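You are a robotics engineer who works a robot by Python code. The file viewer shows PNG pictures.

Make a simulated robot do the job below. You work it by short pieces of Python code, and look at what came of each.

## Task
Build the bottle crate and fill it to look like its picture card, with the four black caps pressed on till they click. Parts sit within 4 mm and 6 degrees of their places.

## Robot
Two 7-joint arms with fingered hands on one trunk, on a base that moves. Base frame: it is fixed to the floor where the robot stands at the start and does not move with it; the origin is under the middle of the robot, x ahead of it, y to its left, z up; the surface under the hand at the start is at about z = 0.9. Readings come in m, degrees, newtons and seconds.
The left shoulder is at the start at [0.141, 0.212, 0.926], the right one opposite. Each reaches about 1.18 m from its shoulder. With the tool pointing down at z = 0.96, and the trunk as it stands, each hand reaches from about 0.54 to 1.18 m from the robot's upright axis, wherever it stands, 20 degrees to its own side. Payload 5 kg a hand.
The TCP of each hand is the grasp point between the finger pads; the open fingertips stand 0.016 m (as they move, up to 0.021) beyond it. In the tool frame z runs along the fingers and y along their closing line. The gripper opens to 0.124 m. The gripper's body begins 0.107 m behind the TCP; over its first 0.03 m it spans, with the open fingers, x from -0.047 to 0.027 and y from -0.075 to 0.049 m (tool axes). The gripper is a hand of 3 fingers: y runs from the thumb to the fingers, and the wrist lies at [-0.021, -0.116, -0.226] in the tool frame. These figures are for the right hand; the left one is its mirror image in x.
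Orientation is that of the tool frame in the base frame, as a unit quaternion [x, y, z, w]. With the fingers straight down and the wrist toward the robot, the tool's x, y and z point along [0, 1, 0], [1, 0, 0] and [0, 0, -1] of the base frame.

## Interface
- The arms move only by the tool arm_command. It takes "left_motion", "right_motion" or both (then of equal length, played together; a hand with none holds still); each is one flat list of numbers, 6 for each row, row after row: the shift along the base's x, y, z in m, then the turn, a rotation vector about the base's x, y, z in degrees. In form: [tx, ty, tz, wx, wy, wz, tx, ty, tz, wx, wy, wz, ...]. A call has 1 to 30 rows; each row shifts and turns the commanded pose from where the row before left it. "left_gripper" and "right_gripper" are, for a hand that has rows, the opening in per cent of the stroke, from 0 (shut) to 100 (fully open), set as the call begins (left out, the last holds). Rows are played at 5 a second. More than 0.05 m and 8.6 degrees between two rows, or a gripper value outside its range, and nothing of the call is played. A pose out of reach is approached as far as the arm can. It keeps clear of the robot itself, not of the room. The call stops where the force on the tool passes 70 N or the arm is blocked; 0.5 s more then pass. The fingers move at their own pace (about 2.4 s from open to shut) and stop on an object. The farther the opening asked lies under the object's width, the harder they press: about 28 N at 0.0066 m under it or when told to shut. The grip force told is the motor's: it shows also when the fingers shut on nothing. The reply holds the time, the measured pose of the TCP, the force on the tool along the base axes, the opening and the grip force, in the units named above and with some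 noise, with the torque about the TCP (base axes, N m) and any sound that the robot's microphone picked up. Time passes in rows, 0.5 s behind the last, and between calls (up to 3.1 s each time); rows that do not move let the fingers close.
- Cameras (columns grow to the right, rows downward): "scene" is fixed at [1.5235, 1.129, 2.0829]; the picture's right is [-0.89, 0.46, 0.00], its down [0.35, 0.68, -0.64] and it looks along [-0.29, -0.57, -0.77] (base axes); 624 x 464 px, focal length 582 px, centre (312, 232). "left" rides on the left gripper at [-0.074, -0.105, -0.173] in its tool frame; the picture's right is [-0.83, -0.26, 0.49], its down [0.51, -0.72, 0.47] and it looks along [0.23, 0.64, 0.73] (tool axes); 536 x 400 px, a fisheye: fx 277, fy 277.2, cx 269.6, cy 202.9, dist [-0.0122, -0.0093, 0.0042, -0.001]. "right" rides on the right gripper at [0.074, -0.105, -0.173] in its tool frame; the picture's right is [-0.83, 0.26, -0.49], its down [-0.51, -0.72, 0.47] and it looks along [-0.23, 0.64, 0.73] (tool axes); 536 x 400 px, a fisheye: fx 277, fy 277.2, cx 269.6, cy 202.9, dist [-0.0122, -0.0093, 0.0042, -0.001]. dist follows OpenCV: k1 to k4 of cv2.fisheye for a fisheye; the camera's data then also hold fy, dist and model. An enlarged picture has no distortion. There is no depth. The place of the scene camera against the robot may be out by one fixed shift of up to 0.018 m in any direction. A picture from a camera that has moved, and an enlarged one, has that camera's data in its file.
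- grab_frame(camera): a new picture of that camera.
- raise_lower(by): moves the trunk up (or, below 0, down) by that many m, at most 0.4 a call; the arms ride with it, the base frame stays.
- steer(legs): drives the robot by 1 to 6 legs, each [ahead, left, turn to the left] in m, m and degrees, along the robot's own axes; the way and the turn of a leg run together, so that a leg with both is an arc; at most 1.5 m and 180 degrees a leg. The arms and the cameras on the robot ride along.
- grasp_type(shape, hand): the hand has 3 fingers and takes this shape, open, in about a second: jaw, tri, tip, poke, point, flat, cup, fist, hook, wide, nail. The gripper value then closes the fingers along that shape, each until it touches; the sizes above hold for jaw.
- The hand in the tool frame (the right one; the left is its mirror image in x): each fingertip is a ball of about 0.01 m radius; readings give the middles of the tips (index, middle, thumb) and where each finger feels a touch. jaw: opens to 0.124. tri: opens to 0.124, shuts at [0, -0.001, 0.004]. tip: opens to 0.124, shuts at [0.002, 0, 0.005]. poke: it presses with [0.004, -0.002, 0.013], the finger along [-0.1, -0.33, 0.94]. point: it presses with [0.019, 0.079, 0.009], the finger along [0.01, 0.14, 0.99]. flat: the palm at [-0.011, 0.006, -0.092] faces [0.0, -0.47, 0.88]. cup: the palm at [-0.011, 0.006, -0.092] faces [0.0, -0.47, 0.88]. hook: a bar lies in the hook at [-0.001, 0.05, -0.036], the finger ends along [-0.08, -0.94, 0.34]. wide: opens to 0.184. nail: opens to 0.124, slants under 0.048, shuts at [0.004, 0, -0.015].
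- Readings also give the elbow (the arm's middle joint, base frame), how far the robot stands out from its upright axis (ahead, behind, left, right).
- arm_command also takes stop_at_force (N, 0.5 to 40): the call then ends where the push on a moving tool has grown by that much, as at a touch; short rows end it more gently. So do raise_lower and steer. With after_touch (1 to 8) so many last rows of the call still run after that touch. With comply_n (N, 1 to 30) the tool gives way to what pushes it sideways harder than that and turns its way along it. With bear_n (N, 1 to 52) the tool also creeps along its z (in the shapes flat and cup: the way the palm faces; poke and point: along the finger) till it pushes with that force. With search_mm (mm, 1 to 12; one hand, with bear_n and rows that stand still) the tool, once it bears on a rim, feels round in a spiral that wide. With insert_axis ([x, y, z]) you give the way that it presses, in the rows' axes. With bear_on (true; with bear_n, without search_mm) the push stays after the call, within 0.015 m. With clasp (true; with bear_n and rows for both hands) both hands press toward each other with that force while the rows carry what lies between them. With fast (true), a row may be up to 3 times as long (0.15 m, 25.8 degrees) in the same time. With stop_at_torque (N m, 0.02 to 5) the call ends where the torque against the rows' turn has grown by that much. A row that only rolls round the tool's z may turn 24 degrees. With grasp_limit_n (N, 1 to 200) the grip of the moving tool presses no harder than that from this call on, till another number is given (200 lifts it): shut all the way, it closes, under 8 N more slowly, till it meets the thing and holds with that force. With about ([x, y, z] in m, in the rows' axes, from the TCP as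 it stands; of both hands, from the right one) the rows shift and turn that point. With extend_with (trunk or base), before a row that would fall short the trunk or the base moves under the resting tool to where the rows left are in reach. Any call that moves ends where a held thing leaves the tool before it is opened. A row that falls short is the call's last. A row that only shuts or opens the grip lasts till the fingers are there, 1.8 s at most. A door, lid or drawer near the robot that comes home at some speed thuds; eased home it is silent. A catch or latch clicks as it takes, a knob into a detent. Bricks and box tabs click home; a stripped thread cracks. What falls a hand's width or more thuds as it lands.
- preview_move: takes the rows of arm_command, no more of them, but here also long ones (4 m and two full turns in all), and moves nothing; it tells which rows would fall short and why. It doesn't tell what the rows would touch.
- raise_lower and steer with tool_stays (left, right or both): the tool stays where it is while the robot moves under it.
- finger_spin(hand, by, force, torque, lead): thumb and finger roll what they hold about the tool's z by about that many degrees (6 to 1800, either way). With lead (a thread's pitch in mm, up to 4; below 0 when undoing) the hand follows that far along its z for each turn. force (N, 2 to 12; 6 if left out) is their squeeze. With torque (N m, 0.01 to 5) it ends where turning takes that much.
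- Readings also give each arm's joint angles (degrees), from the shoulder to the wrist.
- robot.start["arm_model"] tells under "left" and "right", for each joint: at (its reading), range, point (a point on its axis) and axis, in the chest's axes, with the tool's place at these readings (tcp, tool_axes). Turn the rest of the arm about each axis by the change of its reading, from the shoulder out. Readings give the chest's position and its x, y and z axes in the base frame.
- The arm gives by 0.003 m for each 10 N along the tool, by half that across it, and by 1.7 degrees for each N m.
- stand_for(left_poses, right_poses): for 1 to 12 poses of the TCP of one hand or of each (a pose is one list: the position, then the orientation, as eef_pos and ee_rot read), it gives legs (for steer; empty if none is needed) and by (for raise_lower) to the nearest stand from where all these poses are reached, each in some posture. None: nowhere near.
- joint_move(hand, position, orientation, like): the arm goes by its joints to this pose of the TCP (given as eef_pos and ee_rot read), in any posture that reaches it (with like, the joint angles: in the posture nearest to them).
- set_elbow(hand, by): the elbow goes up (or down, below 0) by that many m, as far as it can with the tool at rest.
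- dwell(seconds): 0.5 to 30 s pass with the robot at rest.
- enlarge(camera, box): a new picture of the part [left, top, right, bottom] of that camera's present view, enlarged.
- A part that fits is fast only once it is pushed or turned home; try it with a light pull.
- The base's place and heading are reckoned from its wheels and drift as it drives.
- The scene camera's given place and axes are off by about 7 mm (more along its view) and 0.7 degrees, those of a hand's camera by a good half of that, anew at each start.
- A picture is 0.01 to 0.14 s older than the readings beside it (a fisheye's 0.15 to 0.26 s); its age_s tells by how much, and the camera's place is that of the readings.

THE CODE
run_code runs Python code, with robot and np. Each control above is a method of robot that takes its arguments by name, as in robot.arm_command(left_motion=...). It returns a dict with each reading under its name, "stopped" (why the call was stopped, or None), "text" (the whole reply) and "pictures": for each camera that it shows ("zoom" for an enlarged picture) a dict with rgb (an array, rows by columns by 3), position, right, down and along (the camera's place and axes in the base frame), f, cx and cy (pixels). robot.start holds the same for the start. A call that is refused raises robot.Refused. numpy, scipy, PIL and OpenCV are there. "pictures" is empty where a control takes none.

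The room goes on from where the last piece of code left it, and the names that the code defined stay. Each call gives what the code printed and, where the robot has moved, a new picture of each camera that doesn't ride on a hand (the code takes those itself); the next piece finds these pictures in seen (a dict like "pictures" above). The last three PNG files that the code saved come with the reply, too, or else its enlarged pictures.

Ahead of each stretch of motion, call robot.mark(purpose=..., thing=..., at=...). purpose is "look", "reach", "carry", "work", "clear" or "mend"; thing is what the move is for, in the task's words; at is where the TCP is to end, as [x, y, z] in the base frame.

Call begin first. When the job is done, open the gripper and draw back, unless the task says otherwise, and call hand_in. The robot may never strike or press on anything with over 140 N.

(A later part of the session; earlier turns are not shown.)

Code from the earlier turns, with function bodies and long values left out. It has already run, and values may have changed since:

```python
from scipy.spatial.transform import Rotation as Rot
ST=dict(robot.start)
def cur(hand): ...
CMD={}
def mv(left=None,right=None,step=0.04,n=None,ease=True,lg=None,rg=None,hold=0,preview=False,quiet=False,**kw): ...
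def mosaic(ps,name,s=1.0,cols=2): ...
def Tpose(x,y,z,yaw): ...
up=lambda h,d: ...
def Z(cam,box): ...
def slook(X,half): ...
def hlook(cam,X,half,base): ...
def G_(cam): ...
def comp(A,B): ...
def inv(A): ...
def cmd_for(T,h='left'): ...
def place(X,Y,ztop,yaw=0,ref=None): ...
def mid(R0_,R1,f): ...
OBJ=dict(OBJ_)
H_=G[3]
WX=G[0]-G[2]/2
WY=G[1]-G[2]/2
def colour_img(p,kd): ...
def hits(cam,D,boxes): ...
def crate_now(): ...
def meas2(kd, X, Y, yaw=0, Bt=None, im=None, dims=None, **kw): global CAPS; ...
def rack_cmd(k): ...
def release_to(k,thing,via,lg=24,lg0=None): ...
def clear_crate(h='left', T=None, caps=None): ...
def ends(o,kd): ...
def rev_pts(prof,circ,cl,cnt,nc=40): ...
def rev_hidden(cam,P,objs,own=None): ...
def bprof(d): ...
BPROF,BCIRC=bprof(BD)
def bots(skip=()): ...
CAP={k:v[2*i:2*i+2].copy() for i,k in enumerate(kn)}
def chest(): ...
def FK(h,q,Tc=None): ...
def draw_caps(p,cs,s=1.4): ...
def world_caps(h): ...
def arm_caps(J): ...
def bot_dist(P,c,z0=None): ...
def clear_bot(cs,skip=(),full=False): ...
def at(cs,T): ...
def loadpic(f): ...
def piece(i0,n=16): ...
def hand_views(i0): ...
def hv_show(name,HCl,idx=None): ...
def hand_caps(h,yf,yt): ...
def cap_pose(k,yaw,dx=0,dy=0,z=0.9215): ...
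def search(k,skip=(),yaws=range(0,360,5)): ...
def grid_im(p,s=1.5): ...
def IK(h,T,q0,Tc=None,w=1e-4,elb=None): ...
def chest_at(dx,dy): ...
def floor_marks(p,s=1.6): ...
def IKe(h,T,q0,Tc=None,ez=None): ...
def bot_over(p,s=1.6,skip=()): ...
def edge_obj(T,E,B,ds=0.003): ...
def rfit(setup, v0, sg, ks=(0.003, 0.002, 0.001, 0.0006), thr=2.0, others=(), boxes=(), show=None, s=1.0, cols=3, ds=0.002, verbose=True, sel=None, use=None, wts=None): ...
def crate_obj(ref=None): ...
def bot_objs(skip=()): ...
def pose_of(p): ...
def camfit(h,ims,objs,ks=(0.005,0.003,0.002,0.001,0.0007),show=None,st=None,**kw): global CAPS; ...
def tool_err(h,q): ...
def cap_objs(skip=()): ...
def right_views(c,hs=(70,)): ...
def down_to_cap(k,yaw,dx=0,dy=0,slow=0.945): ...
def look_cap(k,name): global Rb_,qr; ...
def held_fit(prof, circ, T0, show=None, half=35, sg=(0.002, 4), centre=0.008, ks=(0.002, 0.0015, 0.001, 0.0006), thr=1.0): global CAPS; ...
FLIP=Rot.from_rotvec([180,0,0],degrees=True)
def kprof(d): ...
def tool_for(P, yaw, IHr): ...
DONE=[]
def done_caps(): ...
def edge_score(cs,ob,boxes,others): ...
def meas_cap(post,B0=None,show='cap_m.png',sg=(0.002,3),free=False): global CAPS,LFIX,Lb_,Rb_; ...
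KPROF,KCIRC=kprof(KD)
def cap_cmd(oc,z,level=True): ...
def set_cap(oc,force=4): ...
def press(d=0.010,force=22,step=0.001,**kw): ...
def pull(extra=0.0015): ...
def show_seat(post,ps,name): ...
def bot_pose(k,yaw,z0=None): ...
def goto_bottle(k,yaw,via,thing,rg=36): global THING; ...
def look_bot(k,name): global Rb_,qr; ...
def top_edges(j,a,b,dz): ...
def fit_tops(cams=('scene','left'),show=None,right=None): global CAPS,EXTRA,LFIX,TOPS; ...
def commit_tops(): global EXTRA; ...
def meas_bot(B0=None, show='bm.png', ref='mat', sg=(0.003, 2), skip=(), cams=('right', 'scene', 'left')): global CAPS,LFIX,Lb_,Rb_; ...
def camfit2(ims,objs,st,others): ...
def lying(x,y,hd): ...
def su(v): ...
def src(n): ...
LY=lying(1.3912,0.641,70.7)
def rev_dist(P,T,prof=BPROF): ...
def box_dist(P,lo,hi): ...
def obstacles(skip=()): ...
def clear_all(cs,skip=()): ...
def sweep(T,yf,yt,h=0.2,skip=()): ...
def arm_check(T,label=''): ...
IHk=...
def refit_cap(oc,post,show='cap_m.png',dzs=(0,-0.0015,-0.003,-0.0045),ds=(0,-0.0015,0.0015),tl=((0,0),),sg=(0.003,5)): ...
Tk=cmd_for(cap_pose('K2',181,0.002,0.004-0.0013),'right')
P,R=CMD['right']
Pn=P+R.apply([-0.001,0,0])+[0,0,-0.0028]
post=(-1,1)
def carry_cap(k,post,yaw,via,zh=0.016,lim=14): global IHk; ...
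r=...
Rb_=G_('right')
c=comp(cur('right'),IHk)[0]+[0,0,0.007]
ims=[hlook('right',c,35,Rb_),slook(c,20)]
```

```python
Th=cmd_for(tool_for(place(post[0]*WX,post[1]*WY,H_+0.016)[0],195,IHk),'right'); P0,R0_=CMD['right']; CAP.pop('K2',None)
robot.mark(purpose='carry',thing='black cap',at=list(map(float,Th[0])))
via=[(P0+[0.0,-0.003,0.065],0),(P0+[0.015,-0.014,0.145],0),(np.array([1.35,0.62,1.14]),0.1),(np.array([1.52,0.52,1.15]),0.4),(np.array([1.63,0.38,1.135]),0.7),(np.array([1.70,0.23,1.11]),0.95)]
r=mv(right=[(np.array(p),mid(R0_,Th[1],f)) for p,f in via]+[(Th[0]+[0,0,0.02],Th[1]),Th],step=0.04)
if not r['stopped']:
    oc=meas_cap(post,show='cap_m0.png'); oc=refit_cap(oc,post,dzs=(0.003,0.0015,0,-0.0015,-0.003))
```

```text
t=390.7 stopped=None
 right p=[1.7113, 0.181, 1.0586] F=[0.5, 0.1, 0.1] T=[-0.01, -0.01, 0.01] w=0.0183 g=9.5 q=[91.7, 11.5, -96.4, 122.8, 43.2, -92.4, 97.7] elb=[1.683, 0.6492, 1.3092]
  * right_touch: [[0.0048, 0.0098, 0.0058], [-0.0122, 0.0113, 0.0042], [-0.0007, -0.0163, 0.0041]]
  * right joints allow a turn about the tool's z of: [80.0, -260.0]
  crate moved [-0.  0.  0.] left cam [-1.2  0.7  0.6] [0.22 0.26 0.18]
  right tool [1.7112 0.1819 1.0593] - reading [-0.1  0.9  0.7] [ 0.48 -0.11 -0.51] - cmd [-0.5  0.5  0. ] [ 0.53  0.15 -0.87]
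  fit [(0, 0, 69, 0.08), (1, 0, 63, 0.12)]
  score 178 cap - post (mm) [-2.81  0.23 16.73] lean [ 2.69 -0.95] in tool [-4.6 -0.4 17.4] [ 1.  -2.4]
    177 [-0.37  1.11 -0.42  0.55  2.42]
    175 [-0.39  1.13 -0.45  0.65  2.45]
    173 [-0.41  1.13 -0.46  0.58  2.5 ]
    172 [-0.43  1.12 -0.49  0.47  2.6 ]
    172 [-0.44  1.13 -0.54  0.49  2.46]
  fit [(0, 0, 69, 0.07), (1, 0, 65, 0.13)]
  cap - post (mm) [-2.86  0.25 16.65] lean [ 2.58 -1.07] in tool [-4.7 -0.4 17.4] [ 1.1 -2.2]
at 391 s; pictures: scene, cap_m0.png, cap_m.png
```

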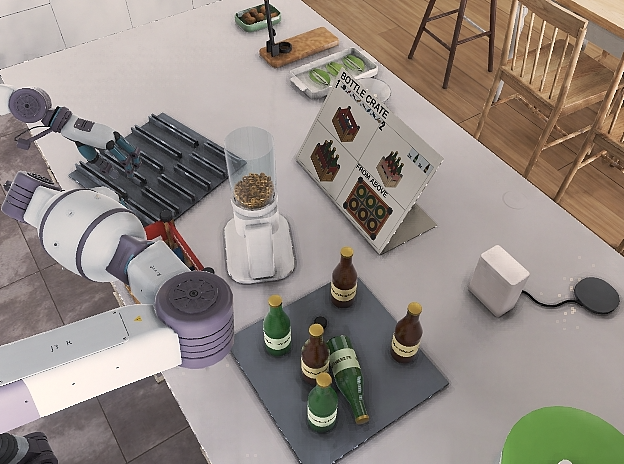

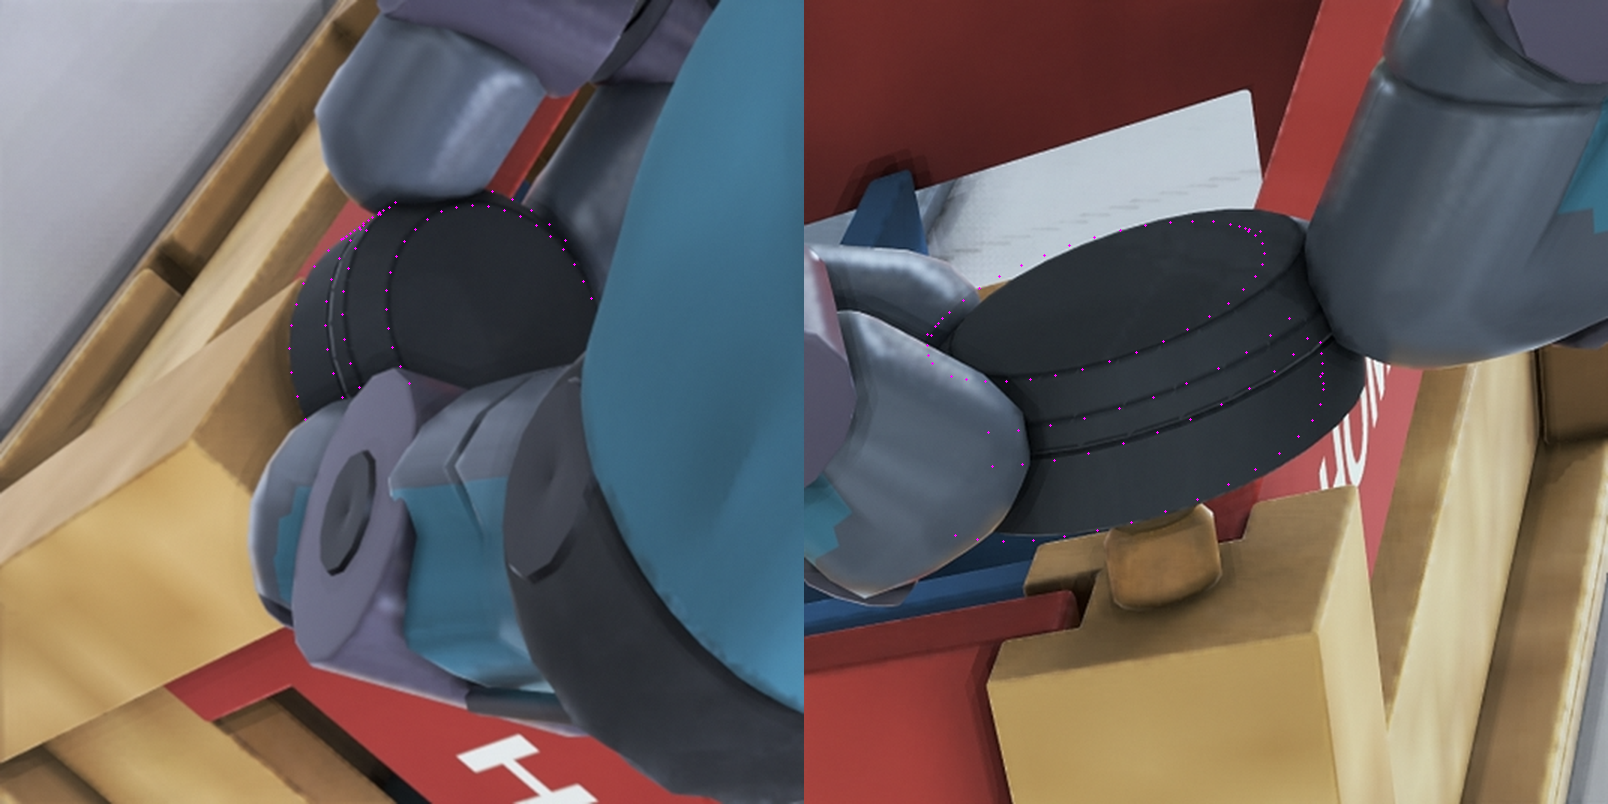

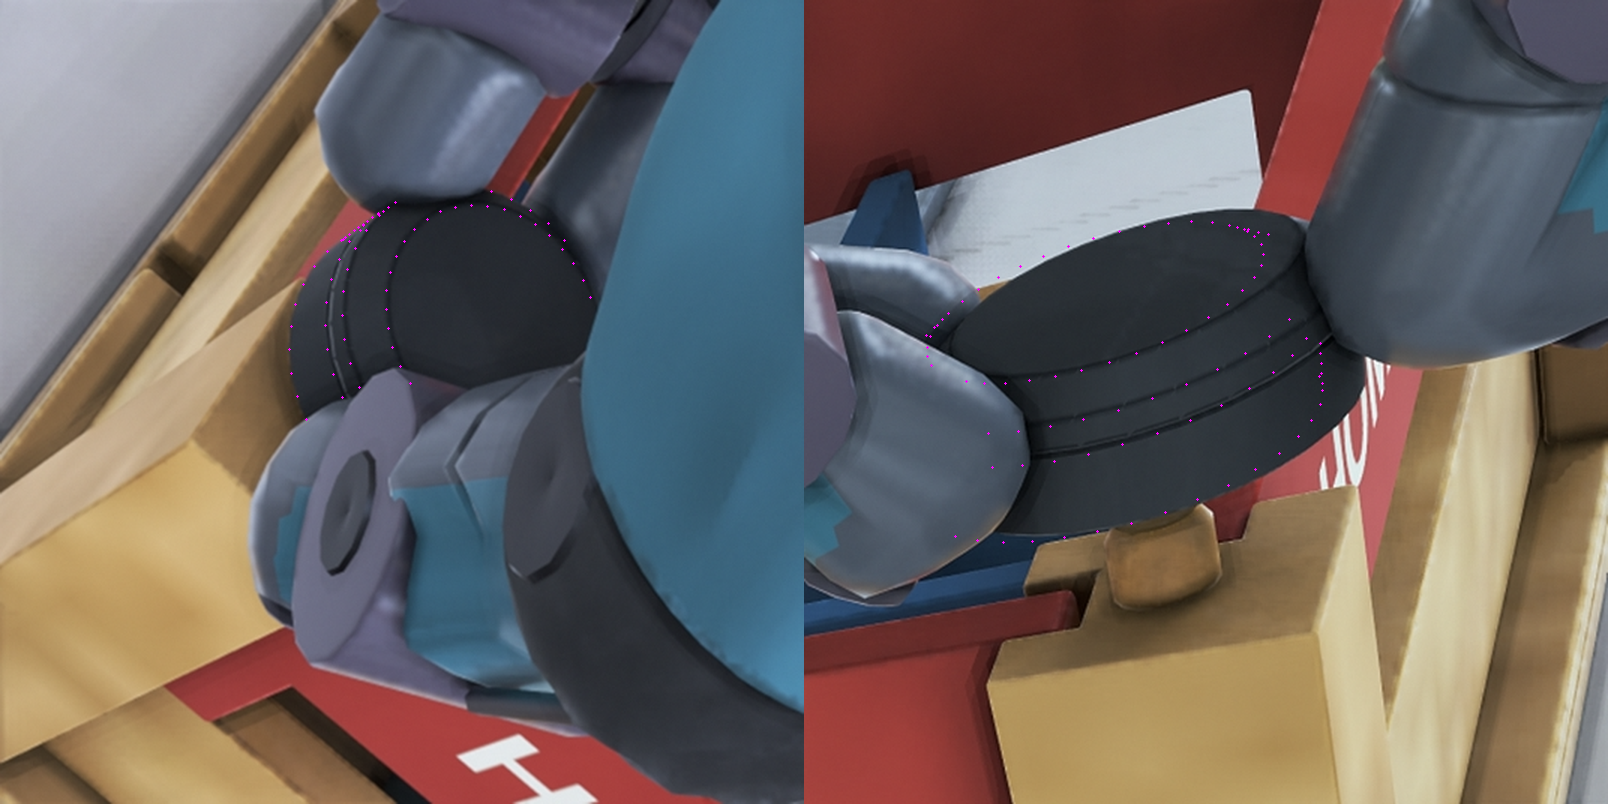

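```python
def refit_cap2(oc,post,show='cap_m.png',sg=(0.003,4),N=24,rng=0.003,seed=0):
    cs=oc['cs']; B0=oc['B']; Tc=Tpose(*OBJ['crate1']); bx=[(Tc[0],Tc[1],crate_now()[1])]; res=[]; rs=np.random.RandomState(seed)
    def pose(u): return B0[0]+u[:3],Rot.from_rotvec([u[3],u[4],0],degrees=True)*B0[1]
    for i in range(N):
        u0=np.r_[rs.uniform(-rng,rng,3),rs.uniform(-2,2,2)]*(i>0)
        u=u0+rfit(lambda u:(cs[:2],[(pose(u0+u),KPROF,KCIRC)]),np.zeros(5),[sg[0]]*3+[sg[1]]*2,ks=(0.002,0.0012,0.0008,0.0005,0.0004),thr=0.8,boxes=bx,others=done_caps(),verbose=False)
        res.append((edge_score(cs[:2],(pose(u),KPROF,KCIRC),bx,done_caps()),u))
    res.sort(key=lambda x:-x[0])
    for s_,u in res[:6]: print('   ',round(s_),(u*[1e3,1e3,1e3,1,1]).round(2))
    u0=res[0][1]; u=u0+rfit(lambda u:(cs[:2],[(pose(u0+u),KPROF,KCIRC)]),np.zeros(5),[sg[0]]*3+[sg[1]]*2,ks=(0.0004,),thr=0.8,boxes=bx,others=done_caps(),show=show,s=1.5,cols=2)
    B=pose(u); a=B[1].apply([0,0,1]); ih=comp(inv(oc['Tt']),B)
    print('  cap - post (mm)',((B[0]-oc['pg'])*1e3).round(2),'lean',np.degrees(a[:2]).round(2),'in tool',(ih[0]*1e3).round(1),np.degrees(ih[1].apply([0,0,1])[:2]).round(1))
    return {**oc,'B':B,'ih':ih}
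oc2=refit_cap2(oc,post)
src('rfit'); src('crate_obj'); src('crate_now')
```

```text
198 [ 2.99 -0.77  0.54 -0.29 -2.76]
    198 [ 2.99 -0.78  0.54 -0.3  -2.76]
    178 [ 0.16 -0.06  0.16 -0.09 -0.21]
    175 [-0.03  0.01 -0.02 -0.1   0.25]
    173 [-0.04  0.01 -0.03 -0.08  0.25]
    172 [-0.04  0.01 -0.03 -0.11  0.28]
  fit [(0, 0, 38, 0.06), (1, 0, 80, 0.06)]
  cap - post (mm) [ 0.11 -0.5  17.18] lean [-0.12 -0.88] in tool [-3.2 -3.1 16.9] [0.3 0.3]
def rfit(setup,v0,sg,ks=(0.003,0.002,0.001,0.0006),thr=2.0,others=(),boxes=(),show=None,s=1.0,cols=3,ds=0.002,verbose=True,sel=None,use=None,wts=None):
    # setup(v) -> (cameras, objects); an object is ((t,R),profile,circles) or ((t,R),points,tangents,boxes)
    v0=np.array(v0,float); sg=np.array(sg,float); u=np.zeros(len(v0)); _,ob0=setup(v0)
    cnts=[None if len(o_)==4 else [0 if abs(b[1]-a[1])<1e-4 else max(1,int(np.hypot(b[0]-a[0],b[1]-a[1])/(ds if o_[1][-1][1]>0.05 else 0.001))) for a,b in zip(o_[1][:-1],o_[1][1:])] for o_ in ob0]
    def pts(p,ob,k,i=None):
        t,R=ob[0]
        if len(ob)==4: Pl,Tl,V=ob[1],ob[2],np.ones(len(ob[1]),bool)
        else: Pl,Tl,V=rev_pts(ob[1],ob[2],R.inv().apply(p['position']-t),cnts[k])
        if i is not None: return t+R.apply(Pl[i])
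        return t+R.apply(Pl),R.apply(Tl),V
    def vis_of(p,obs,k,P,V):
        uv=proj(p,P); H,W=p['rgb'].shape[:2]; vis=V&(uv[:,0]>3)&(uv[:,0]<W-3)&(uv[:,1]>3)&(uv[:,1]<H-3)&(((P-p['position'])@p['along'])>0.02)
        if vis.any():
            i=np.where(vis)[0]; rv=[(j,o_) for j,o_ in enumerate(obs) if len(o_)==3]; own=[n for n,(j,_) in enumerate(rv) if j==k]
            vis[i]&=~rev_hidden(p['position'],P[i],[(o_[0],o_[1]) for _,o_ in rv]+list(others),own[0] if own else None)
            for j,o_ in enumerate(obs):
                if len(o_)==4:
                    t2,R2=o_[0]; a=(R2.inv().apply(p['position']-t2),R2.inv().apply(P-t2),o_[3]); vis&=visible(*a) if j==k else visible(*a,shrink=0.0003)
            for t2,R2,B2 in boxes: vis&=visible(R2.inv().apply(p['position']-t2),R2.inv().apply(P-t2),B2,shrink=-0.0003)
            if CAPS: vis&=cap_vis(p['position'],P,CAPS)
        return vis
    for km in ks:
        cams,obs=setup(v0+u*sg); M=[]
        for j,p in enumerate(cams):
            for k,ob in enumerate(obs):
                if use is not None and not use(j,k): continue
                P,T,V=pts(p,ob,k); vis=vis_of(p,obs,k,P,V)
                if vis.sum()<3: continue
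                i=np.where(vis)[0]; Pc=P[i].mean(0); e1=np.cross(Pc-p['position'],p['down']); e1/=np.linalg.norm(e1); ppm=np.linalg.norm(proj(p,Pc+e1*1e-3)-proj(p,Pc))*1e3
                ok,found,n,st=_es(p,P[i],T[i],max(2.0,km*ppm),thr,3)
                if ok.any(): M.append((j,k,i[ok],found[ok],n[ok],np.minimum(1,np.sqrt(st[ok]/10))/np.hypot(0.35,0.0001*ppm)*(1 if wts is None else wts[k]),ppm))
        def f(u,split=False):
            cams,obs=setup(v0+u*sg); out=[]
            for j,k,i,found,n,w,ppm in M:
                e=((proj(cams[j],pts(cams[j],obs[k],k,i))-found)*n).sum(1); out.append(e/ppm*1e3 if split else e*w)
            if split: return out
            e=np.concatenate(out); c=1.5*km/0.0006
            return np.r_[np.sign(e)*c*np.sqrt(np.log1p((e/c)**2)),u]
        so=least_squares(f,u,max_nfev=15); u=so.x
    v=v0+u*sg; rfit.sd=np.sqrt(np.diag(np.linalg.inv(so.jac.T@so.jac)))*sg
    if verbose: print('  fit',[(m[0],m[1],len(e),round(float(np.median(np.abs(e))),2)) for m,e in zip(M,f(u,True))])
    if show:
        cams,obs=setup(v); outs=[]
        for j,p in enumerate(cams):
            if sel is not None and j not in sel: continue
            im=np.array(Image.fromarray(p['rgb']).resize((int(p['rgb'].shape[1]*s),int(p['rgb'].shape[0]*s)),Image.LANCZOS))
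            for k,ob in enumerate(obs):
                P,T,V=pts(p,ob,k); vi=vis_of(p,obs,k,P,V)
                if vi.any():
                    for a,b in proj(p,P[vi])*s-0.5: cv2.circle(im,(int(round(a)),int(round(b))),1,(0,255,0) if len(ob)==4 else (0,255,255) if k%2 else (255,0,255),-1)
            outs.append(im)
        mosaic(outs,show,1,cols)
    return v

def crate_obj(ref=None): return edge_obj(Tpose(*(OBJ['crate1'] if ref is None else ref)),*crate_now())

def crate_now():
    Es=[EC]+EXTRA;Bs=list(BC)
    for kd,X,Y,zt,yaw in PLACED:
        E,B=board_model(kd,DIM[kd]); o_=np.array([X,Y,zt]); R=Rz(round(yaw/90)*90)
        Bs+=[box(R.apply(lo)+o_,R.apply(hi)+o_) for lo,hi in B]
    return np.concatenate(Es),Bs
at 391 s; pictures: cap_m.png
```

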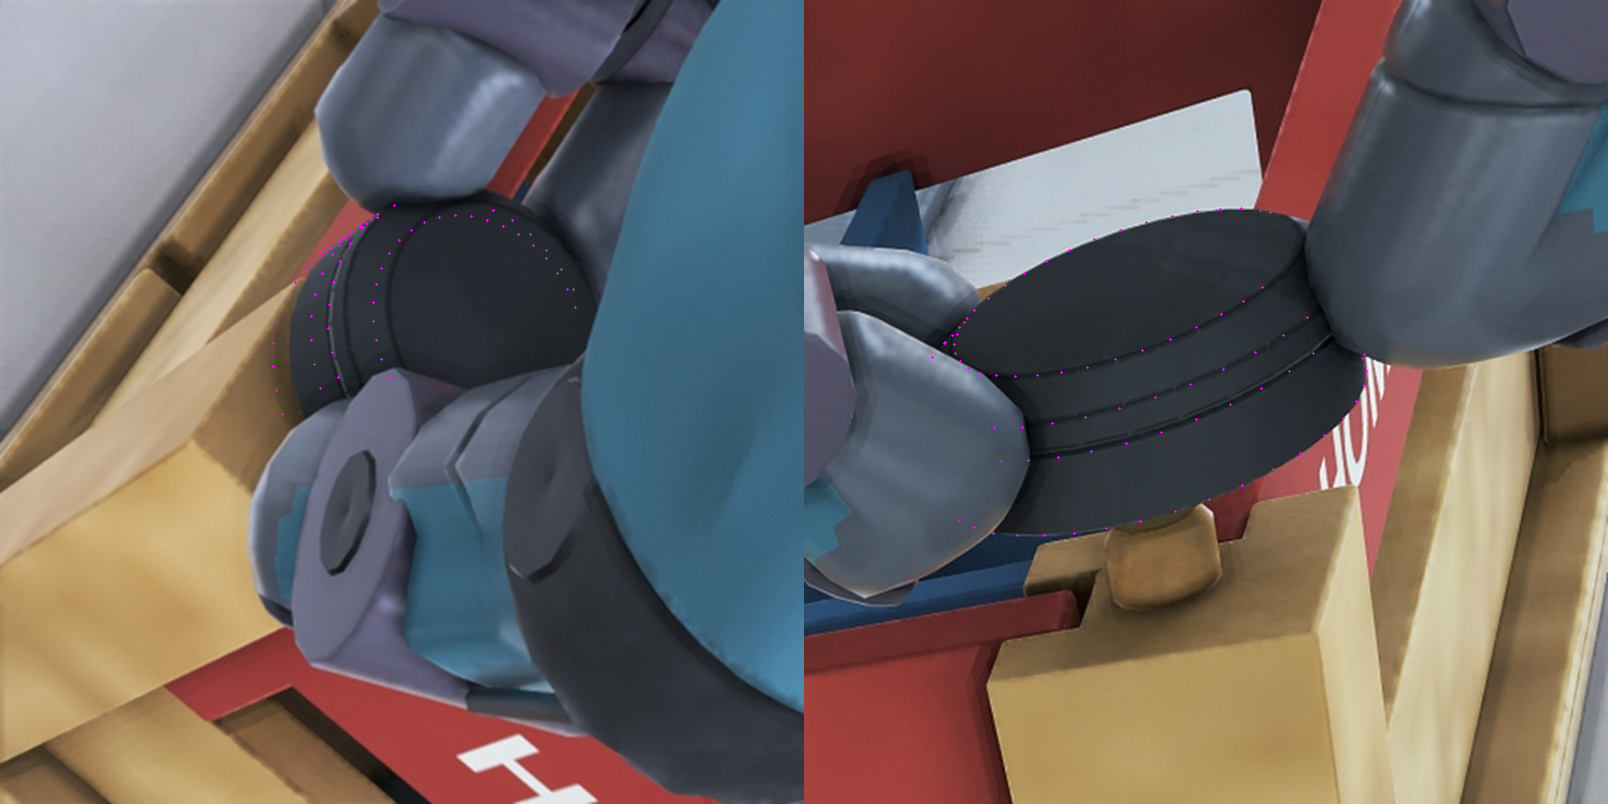

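View /workdir/runs/start0/cap_r.png

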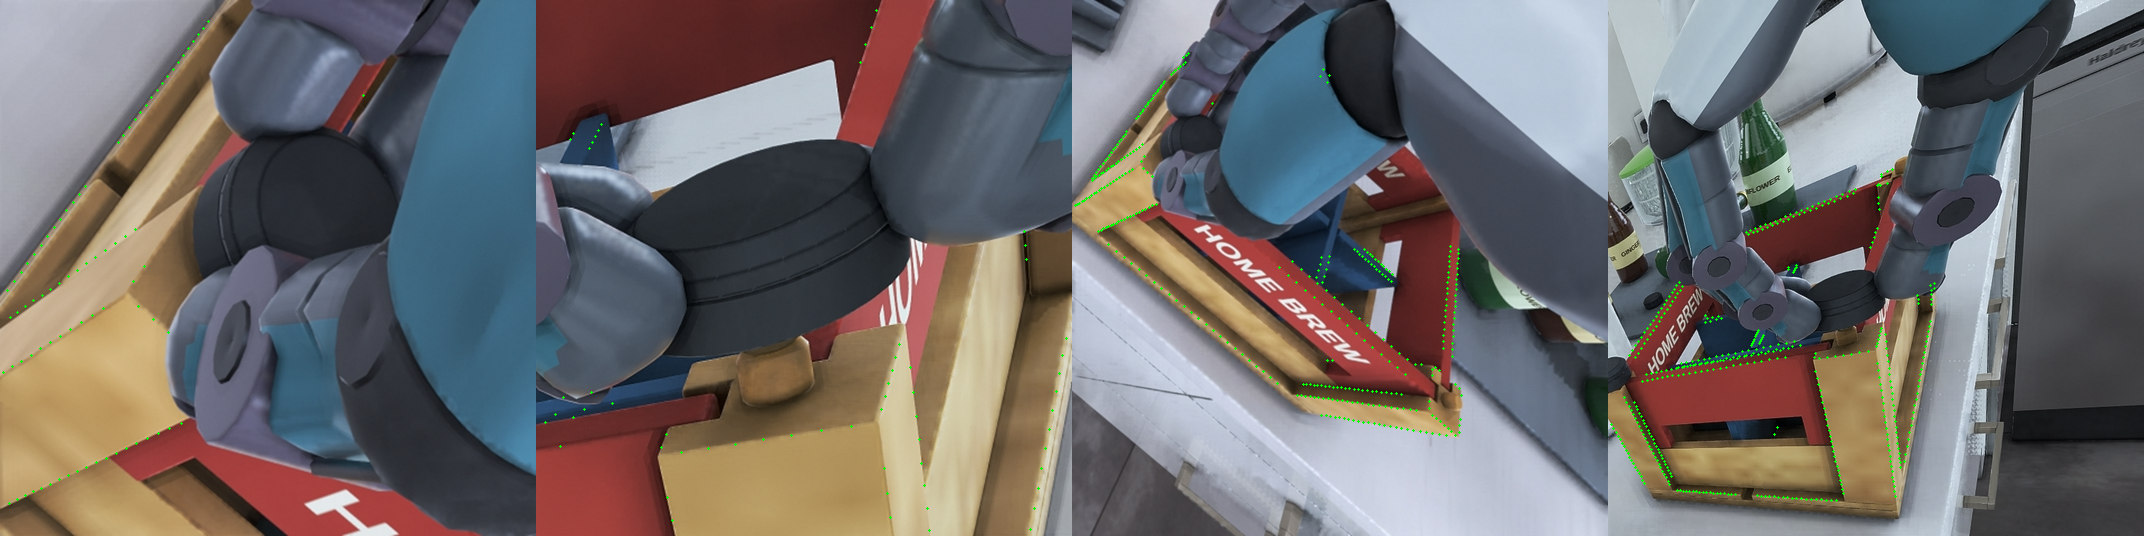

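```python
oc=oc2; r=set_cap(oc)
Rb_=G_('right'); Lb_=G_('left'); c=oc['pg']+[0,0,0.005]
show_seat(post,[hlook('right',c,45,Rb_),hlook('left',c,30,Lb_)],'seat.png')
```

```text
t=393.0 stopped=stopped in row 8 (right hand): the force on the tool changed by as much as was asked; the commanded pose now lies on the row's line, as far along as the tool got
 right p=[1.7109, 0.1814, 1.0433] F=[0.1, -0.3, 0.7] T=[-0.04, 0.01, -0.03] w=0.0185 g=12.5 q=[90.3, 12.0, -97.2, 122.6, 41.3, -91.4, 97.9] elb=[1.6867, 0.6556, 1.2965]
  * right_touch: [[0.0054, 0.0109, 0.0049], [-0.0116, 0.0105, 0.0039], [-0.0012, -0.0162, 0.005]]
  * right joints allow a turn about the tool's z of: [80.0, -260.0]
  * stopped in row 8 (right hand): the force on the tool changed by as much as was asked; the commanded pose now lies on the row's line, as far along as the tool got
cap bottom over post (mm) 1.1542385063217382
at 393 s; pictures: scene, seat.png
```

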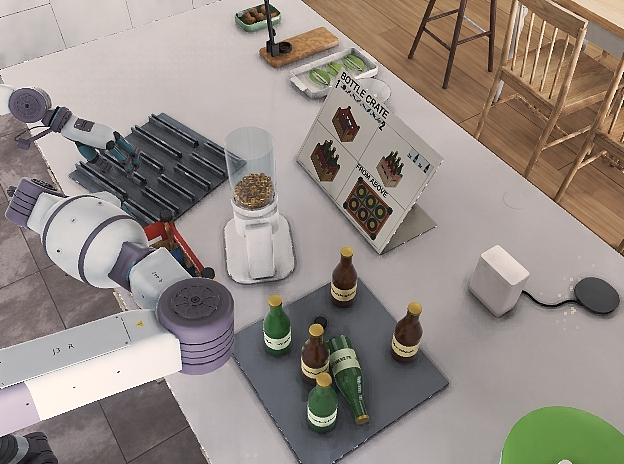

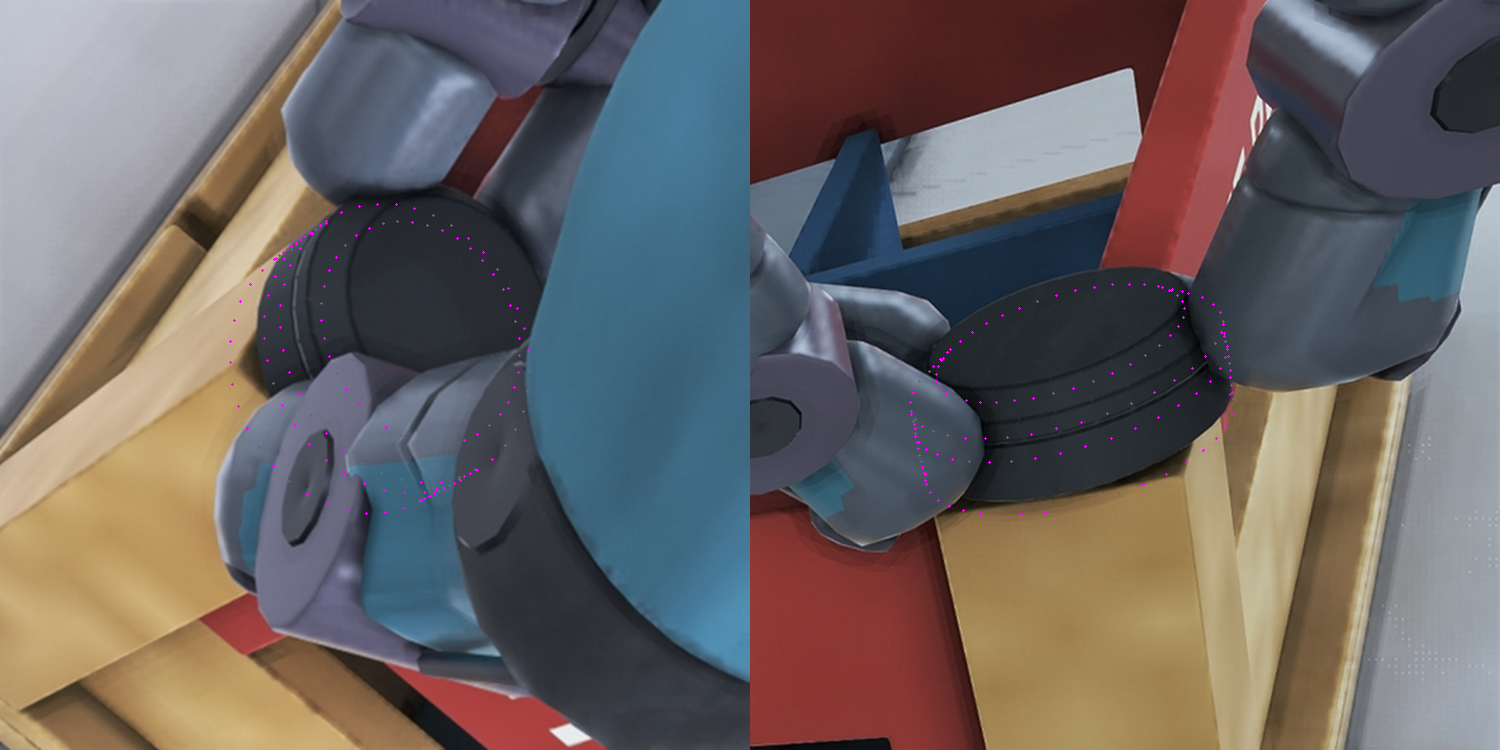

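```python
r=press(0.009,20,grasp_limit_n=24)
Lb_=G_('left'); im1=hlook('left',c,30,Lb_)
if 'snap' in r['text']:
    r=pull(0.0025)
Rb_=G_('right'); Lb_=G_('left')
show_seat(post,[im1,hlook('left',c,30,Lb_)],'seat.png')
```

```text
t=395.1 stopped=None
 right p=[1.7112, 0.1803, 1.0416] F=[-0.2, -3.2, 16.7] T=[0.04, -0.03, 0.05] w=0.0175 g=23.8 q=[89.8, 12.1, -97.3, 122.5, 40.7, -91.2, 97.9] elb=[1.6883, 0.6565, 1.2973]
  * right_touch: [[0.0054, 0.0102, 0.0045], [-0.0138, 0.0112, 0.0042], [-0.0005, -0.0172, 0.0041]]
  * right joints allow a turn about the tool's z of: [80.0, -260.0]
  * heard: snap
t=396.0 stopped=None
 right p=[1.7114, 0.1822, 1.0442] F=[0.9, -1.3, -4.5] T=[0.0, 0.01, 0.01] w=0.0166 g=23.7 q=[90.0, 12.1, -97.0, 122.7, 41.1, -91.6, 97.7] elb=[1.6862, 0.6562, 1.2977]
  * left_mean force: [-0.25, 0.14, 0.44]
  * right_mean force: [1.38, -1.66, -3.48]
  * right_touch: [[0.005, 0.0092, 0.0055], [-0.0129, 0.0109, 0.0033], [-0.0004, -0.0156, 0.0032]]
  * right joints allow a turn about the tool's z of: [80.0, -260.0]
at 396 s; pictures: scene, seat.png
```

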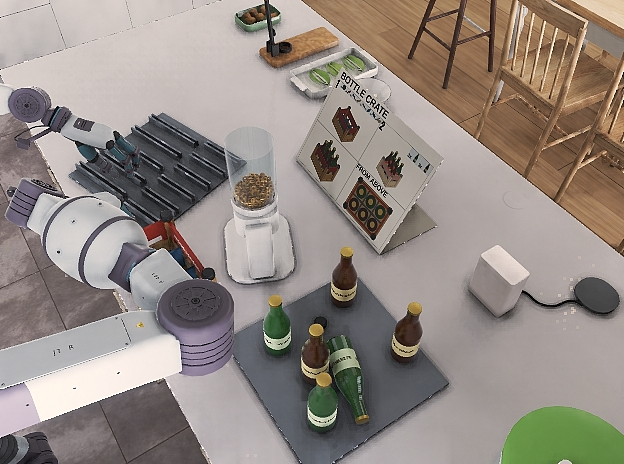

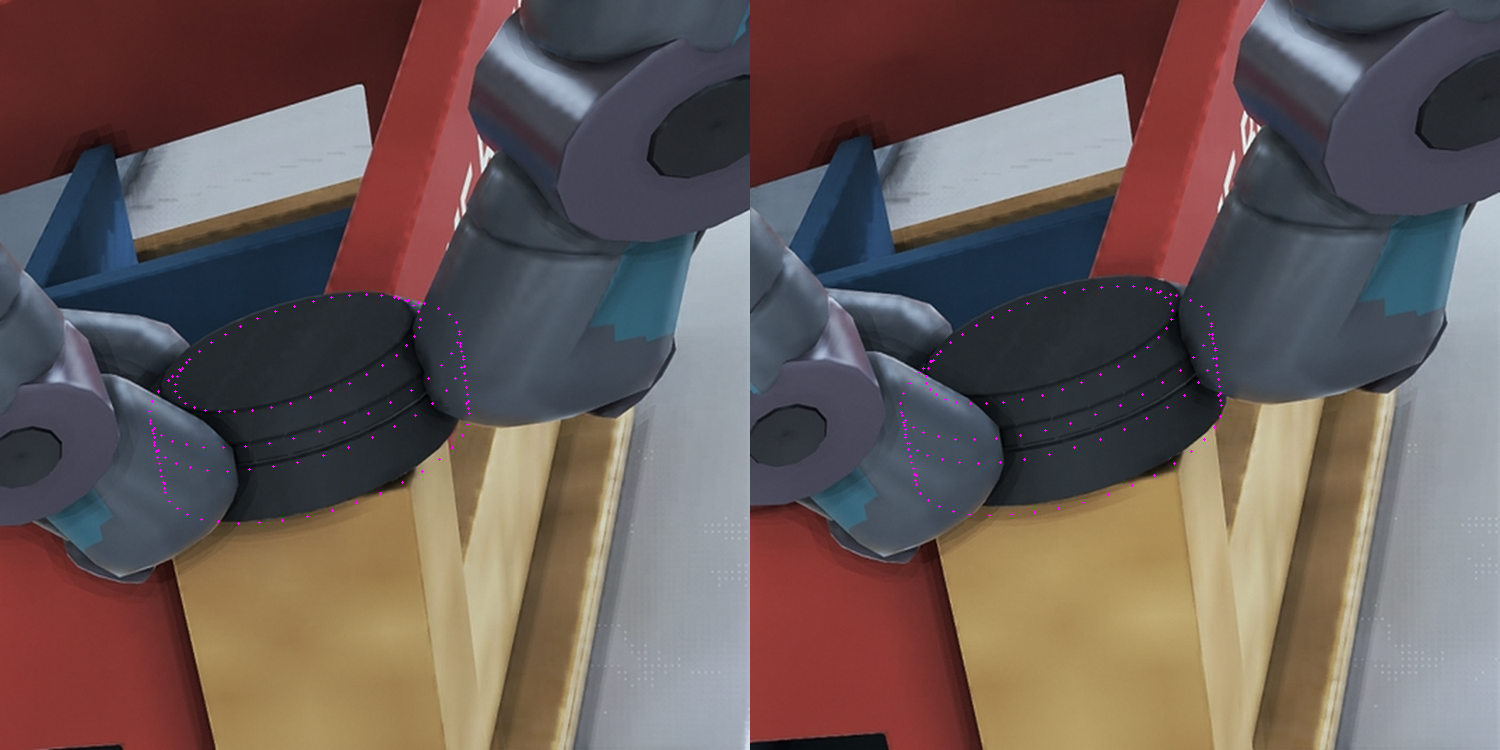

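```python
DONE.append(post)
P0,R0_=CMD['right']; robot.mark(purpose='clear',thing='black cap',at=list(map(float,P0+[0,0,0.02])))
r=mv(right=up('right',[0,0,-0.002]),n=1,rg=33,hold=2)
q0=np.array(ST['right_joint angles'])
for yaw in(298,303,308,313):
    T=cap_pose('K1',yaw,0,0.001); s='%d %s'%(yaw,sweep(T,0.03,-0.031))
    for dz in(0.2,0):
        q,e=IKe('right',(T[0]+[0,0,dz],T[1]),np.array([90,35,-95,50,130,-80,-100.]),ez=1.27+0.4*dz); J,_=FK('right',q); s+='\n     e=%.4f elb %s q %s arm %s'%(e,J[3].round(2),q.round(0),clear_all(arm_caps(J)))
    print(s)
Tk=cmd_for(cap_pose('K1',305,0,0.001-0.0013),'right'); P0,R0_=CMD['right']
w=[(P0+[0,0,0.035],R0_),(np.array([1.68,0.27,1.125]),mid(R0_,Tk[1],0.18)),(np.array([1.60,0.43,1.14]),mid(R0_,Tk[1],0.5)),(np.array([1.48,0.545,1.145]),mid(R0_,Tk[1],0.82)),(np.r_[Tk[0][:2],1.125],Tk[1])]
mv(right=w+[(np.r_[Tk[0][:2],0.925],Tk[1])],step=0.04,preview=True);
```

```text
t=397.1 stopped=None
 right p=[1.7126, 0.1826, 1.0429] F=[-0.4, -0.3, 0.2] T=[0.0, 0.03, -0.02] w=0.0338 g=0.1 q=[89.9, 12.1, -97.0, 122.7, 41.0, -91.6, 97.7] elb=[1.6896, 0.6573, 1.2951]
  * left_mean force: [0.06, 0.31, 0.02]
  * right_mean force: [-0.6, -1.22, -0.54]
  * right joints allow a turn about the tool's z of: [80.0, -260.0]
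298 [((10.1, 8, 0.0), 'LY'), ((29.4, 14, 0.0), 'B2'), ((32.3, 11, 0.006), 'B1')]
     e=0.0000 elb [1.73 0.82 1.35] q [ 95.  33. -86.  58. 124. -92. -92.] arm [(np.float64(185.2), 'G3', 1), (np.float64(191.6), 'B3', 1)]
     e=0.0000 elb [1.73 0.78 1.27] q [  85.   28.  -95.   48.  126.  -81. -105.] arm [(np.float64(38.3), 'B2', 0), (np.float64(40.4), 'G3', 1)]
303 [((13.1, 8, 0.0), 'LY'), ((29.4, 11, 0.0), 'B1'), ((38.4, 1, 0.072), 'G1')]
     e=0.0000 elb [1.73 0.81 1.35] q [ 95.  31. -86.  55. 123. -95. -97.] arm [(np.float64(185.2), 'G3', 1), (np.float64(189.9), 'B3', 1)]
     e=0.0000 elb [1.72 0.77 1.27] q [  86.   26.  -96.   45.  126.  -85. -110.] arm [(np.float64(38.0), 'B3', 1), (np.float64(39.8), 'B2', 0)]
308 [((16.4, 8, 0.0), 'LY'), ((27.7, 12, 0.024), 'B1'), ((31.5, 2, 0.042), 'G1')]
     e=0.0000 elb [1.72 0.8  1.35] q [  95.   30.  -86.   53.  123.  -98. -101.] arm [(np.float64(185.2), 'G3', 1), (np.float64(188.4), 'B3', 1)]
     e=0.0000 elb [1.72 0.76 1.27] q [  86.   24.  -96.   42.  125.  -88. -115.] arm [(np.float64(35.7), 'B3', 1), (np.float64(42.9), 'B2', 0)]
313 [((19.9, 8, 0.0), 'LY'), ((23.7, 12, 0.018), 'B1'), ((27.5, 2, 0.024), 'G1')]
     e=0.0000 elb [1.72 0.79 1.35] q [  95.   28.  -86.   51.  122. -102. -106.] arm [(np.float64(185.3), 'G3', 1), (np.float64(187.3), 'B3', 1)]
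     e=0.0000 elb [1.71 0.74 1.27] q [  86.   23.  -97.   40.  125.  -91. -119.] arm [(np.float64(34.3), 'B3', 1), (np.float64(47.4), 'B2', 0)]
preview n=23: every row is in reach
right fingertips at the last pose, as now bent (base frame): [[1.414, 0.554, 0.922], [1.392, 0.541, 0.922], [1.37, 0.601, 0.923]]
at 397 s; pictures: scene
```

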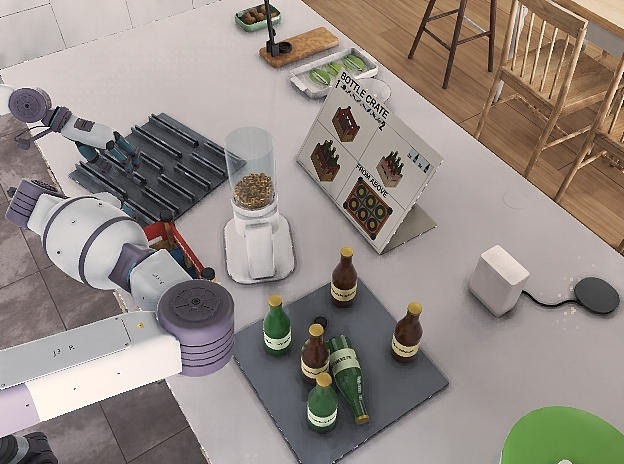

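```python
robot.mark(purpose='reach',thing='black cap',at=list(map(float,Tk[0])))
r=mv(right=w,step=0.04)
arm_check(cap_pose('K1',305,0,0.001))
Rb_=G_('right'); c=np.r_[CAP['K1'],0.915]
ims=[hlook('right',c,70,Rb_),Z('right',[120,120,370,380])]
qr=camfit('right',ims,bot_objs()+cap_objs()+[(LY,BPROF,BCIRC)],show='h.png'); T=tool_err('right',qr)
print(sweep((np.r_[T[0][:2],0.921],T[1]),0.030,-0.031))
```

```text
t=401.3 stopped=None
 right p=[1.3885, 0.5747, 1.1262] F=[0.0, 0.7, 0.9] T=[0.02, 0.0, -0.05] w=0.0419 g=0.0 q=[94.7, 30.1, -84.2, 53.3, 122.0, -97.5, -98.5] elb=[1.7255, 0.802, 1.3441]
  * right joints allow a turn about the tool's z of: [260.0, -70.0]
 pred elbow [1.725 0.765 1.252] q [  83.   26.  -87.   44.  118.  -89. -110.] e 0.0000 [(np.float64(28.6), 'B3', 1), (np.float64(35.8), 'G3', 1)]
  right tool [1.3906 0.574  1.1279] - reading [ 2.1 -0.7  1.7] [-0.25  0.09  0.06] - cmd [ 1.3 -0.1  2.9] [-0.79 -0.08 -0.24]
[((14.3, 8, 0.0), 'LY'), ((28.0, 11, 0.0), 'B1'), ((38.7, 1, 0.072), 'G1')]
at 401 s; pictures: scene, h.png
```

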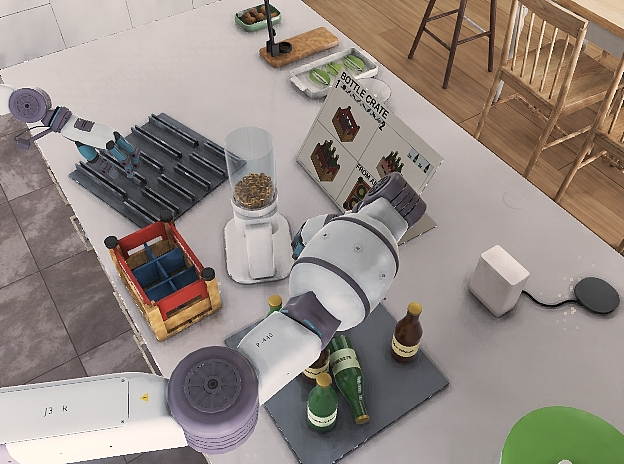

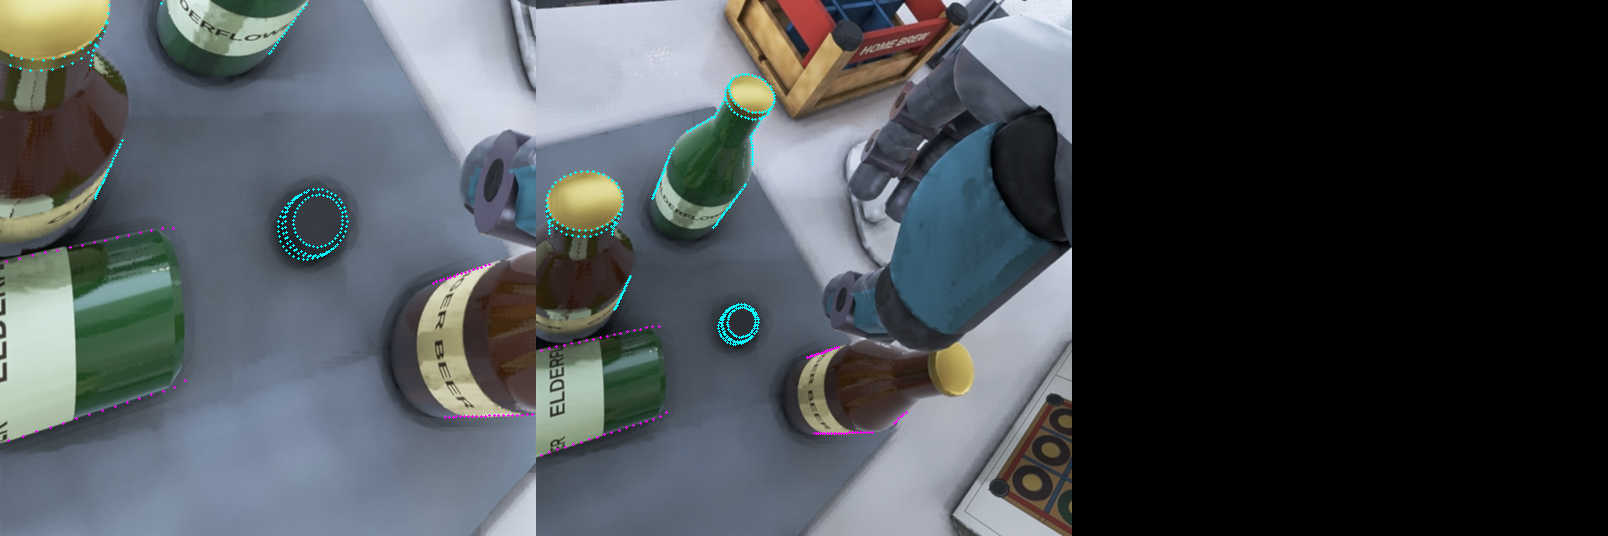

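```python
r=down_to_cap('K1',305,0,0.001)
T=look_cap('K1','h3.png')
```

```text
t=403.1 stopped=None
 right p=[1.3895, 0.5737, 0.945] F=[-0.2, -0.1, -0.5] T=[-0.05, -0.01, -0.02] w=0.0419 g=0.1 q=[83.7, 26.1, -86.3, 45.2, 118.3, -89.5, -108.6] elb=[1.724, 0.7682, 1.2616]
  * right joints allow a turn about the tool's z of: [260.0, -70.0]
t=404.9 stopped=stopped in row 6 (right hand): the force on the tool changed by as much as was asked; the commanded pose now lies on the row's line, as far along as the tool got
 right p=[1.3899, 0.5735, 0.9243] F=[0.0, 0.4, 0.8] T=[0.02, 0.01, 0.03] w=0.0419 g=0.1 q=[82.3, 24.9, -85.8, 42.9, 117.2, -89.4, -110.5] elb=[1.7231, 0.7611, 1.2501]
  * right_touch: [-, -, [0.0049, -0.0352, 0.0156]]
  * right joints allow a turn about the tool's z of: [260.0, -70.0]
  * stopped in row 6 (right hand): the force on the tool changed by as much as was asked; the commanded pose now lies on the row's line, as far along as the tool got
  right tool [1.3893 0.5751 0.9231] - reading [-0.6  1.6 -1.2] [ 0.31 -0.23 -0.3 ] - cmd [-0.6  1.6 -1.2] [ 0.31 -0.23 -0.3 ]
  cap in tool [-1.1  1.1 17.1] tips [[0.0086, 0.0305, 0.0057], [-0.0163, 0.0298, 0.0042], [-0.0002, -0.0311, 0.0035]] [None, None, [0.0049, -0.0352, 0.0156]]
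  clearance hand (np.float64(0.02687184239640265), 'B1', np.int64(11)) arm (np.float64(0.028369474943829368), 'B3', np.int64(1))
at 405 s; pictures: scene
```

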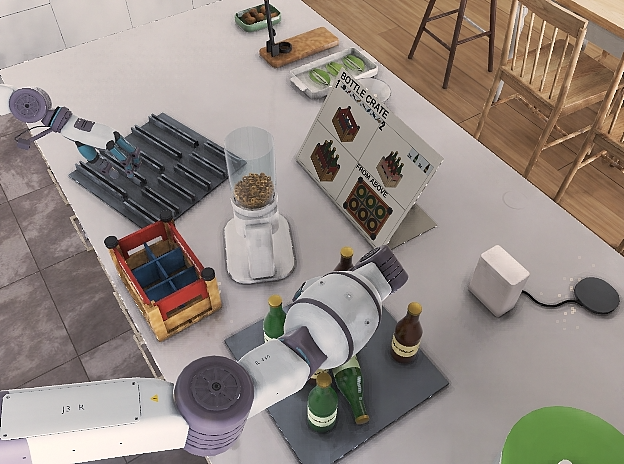

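```python
P,R=CMD['right']; Pn=P+R.apply([0.0005,0.001,0])+[0,0,-0.0012]
robot.mark(purpose='reach',thing='black cap',at=list(map(float,Pn)))
r=mv(right=(Pn,R),n=1,hold=5,rg=0,grasp_limit_n=18)
T=look_cap('K1','h4.png')
```

```text
t=406.6 stopped=None
 right p=[1.3904, 0.5729, 0.9247] F=[-1.6, 1.7, 5.3] T=[0.13, 0.11, 0.01] w=0.0202 g=18.3 q=[82.3, 25.2, -85.8, 43.5, 117.0, -89.2, -110.2] elb=[1.7255, 0.7619, 1.2498]
  * left_mean force: [-0.01, 0.08, -0.15]
  * right_mean force: [-0.63, 1.11, 4.63]
  * right_touch: [[0.0045, 0.0119, 0.0052], [-0.0106, 0.0111, 0.0052], [0.0022, -0.0211, 0.0097]]
  * right joints allow a turn about the tool's z of: [260.0, -70.0]
  right tool [1.3905 0.5756 0.9241] - reading [ 0.1  2.7 -0.6] [ 0.21 -0.04 -0.18] - cmd [-0.4  2.6  1. ] [ 0.43  0.02 -0.32]
  cap in tool [-2.4  0.9 18. ] tips [[0.0083, 0.0189, 0.0042], [-0.0162, 0.0185, 0.005], [0.0001, -0.0244, 0.0038]] [[0.0045, 0.0119, 0.0052], [-0.0106, 0.0111, 0.0052], [0.0022, -0.0211, 0.0097]]
  clearance hand (np.float64(0.02876264293563881), 'B1', np.int64(11)) arm (np.float64(0.03069686565456481), 'B3', np.int64(1))
at 407 s; pictures: scene
```

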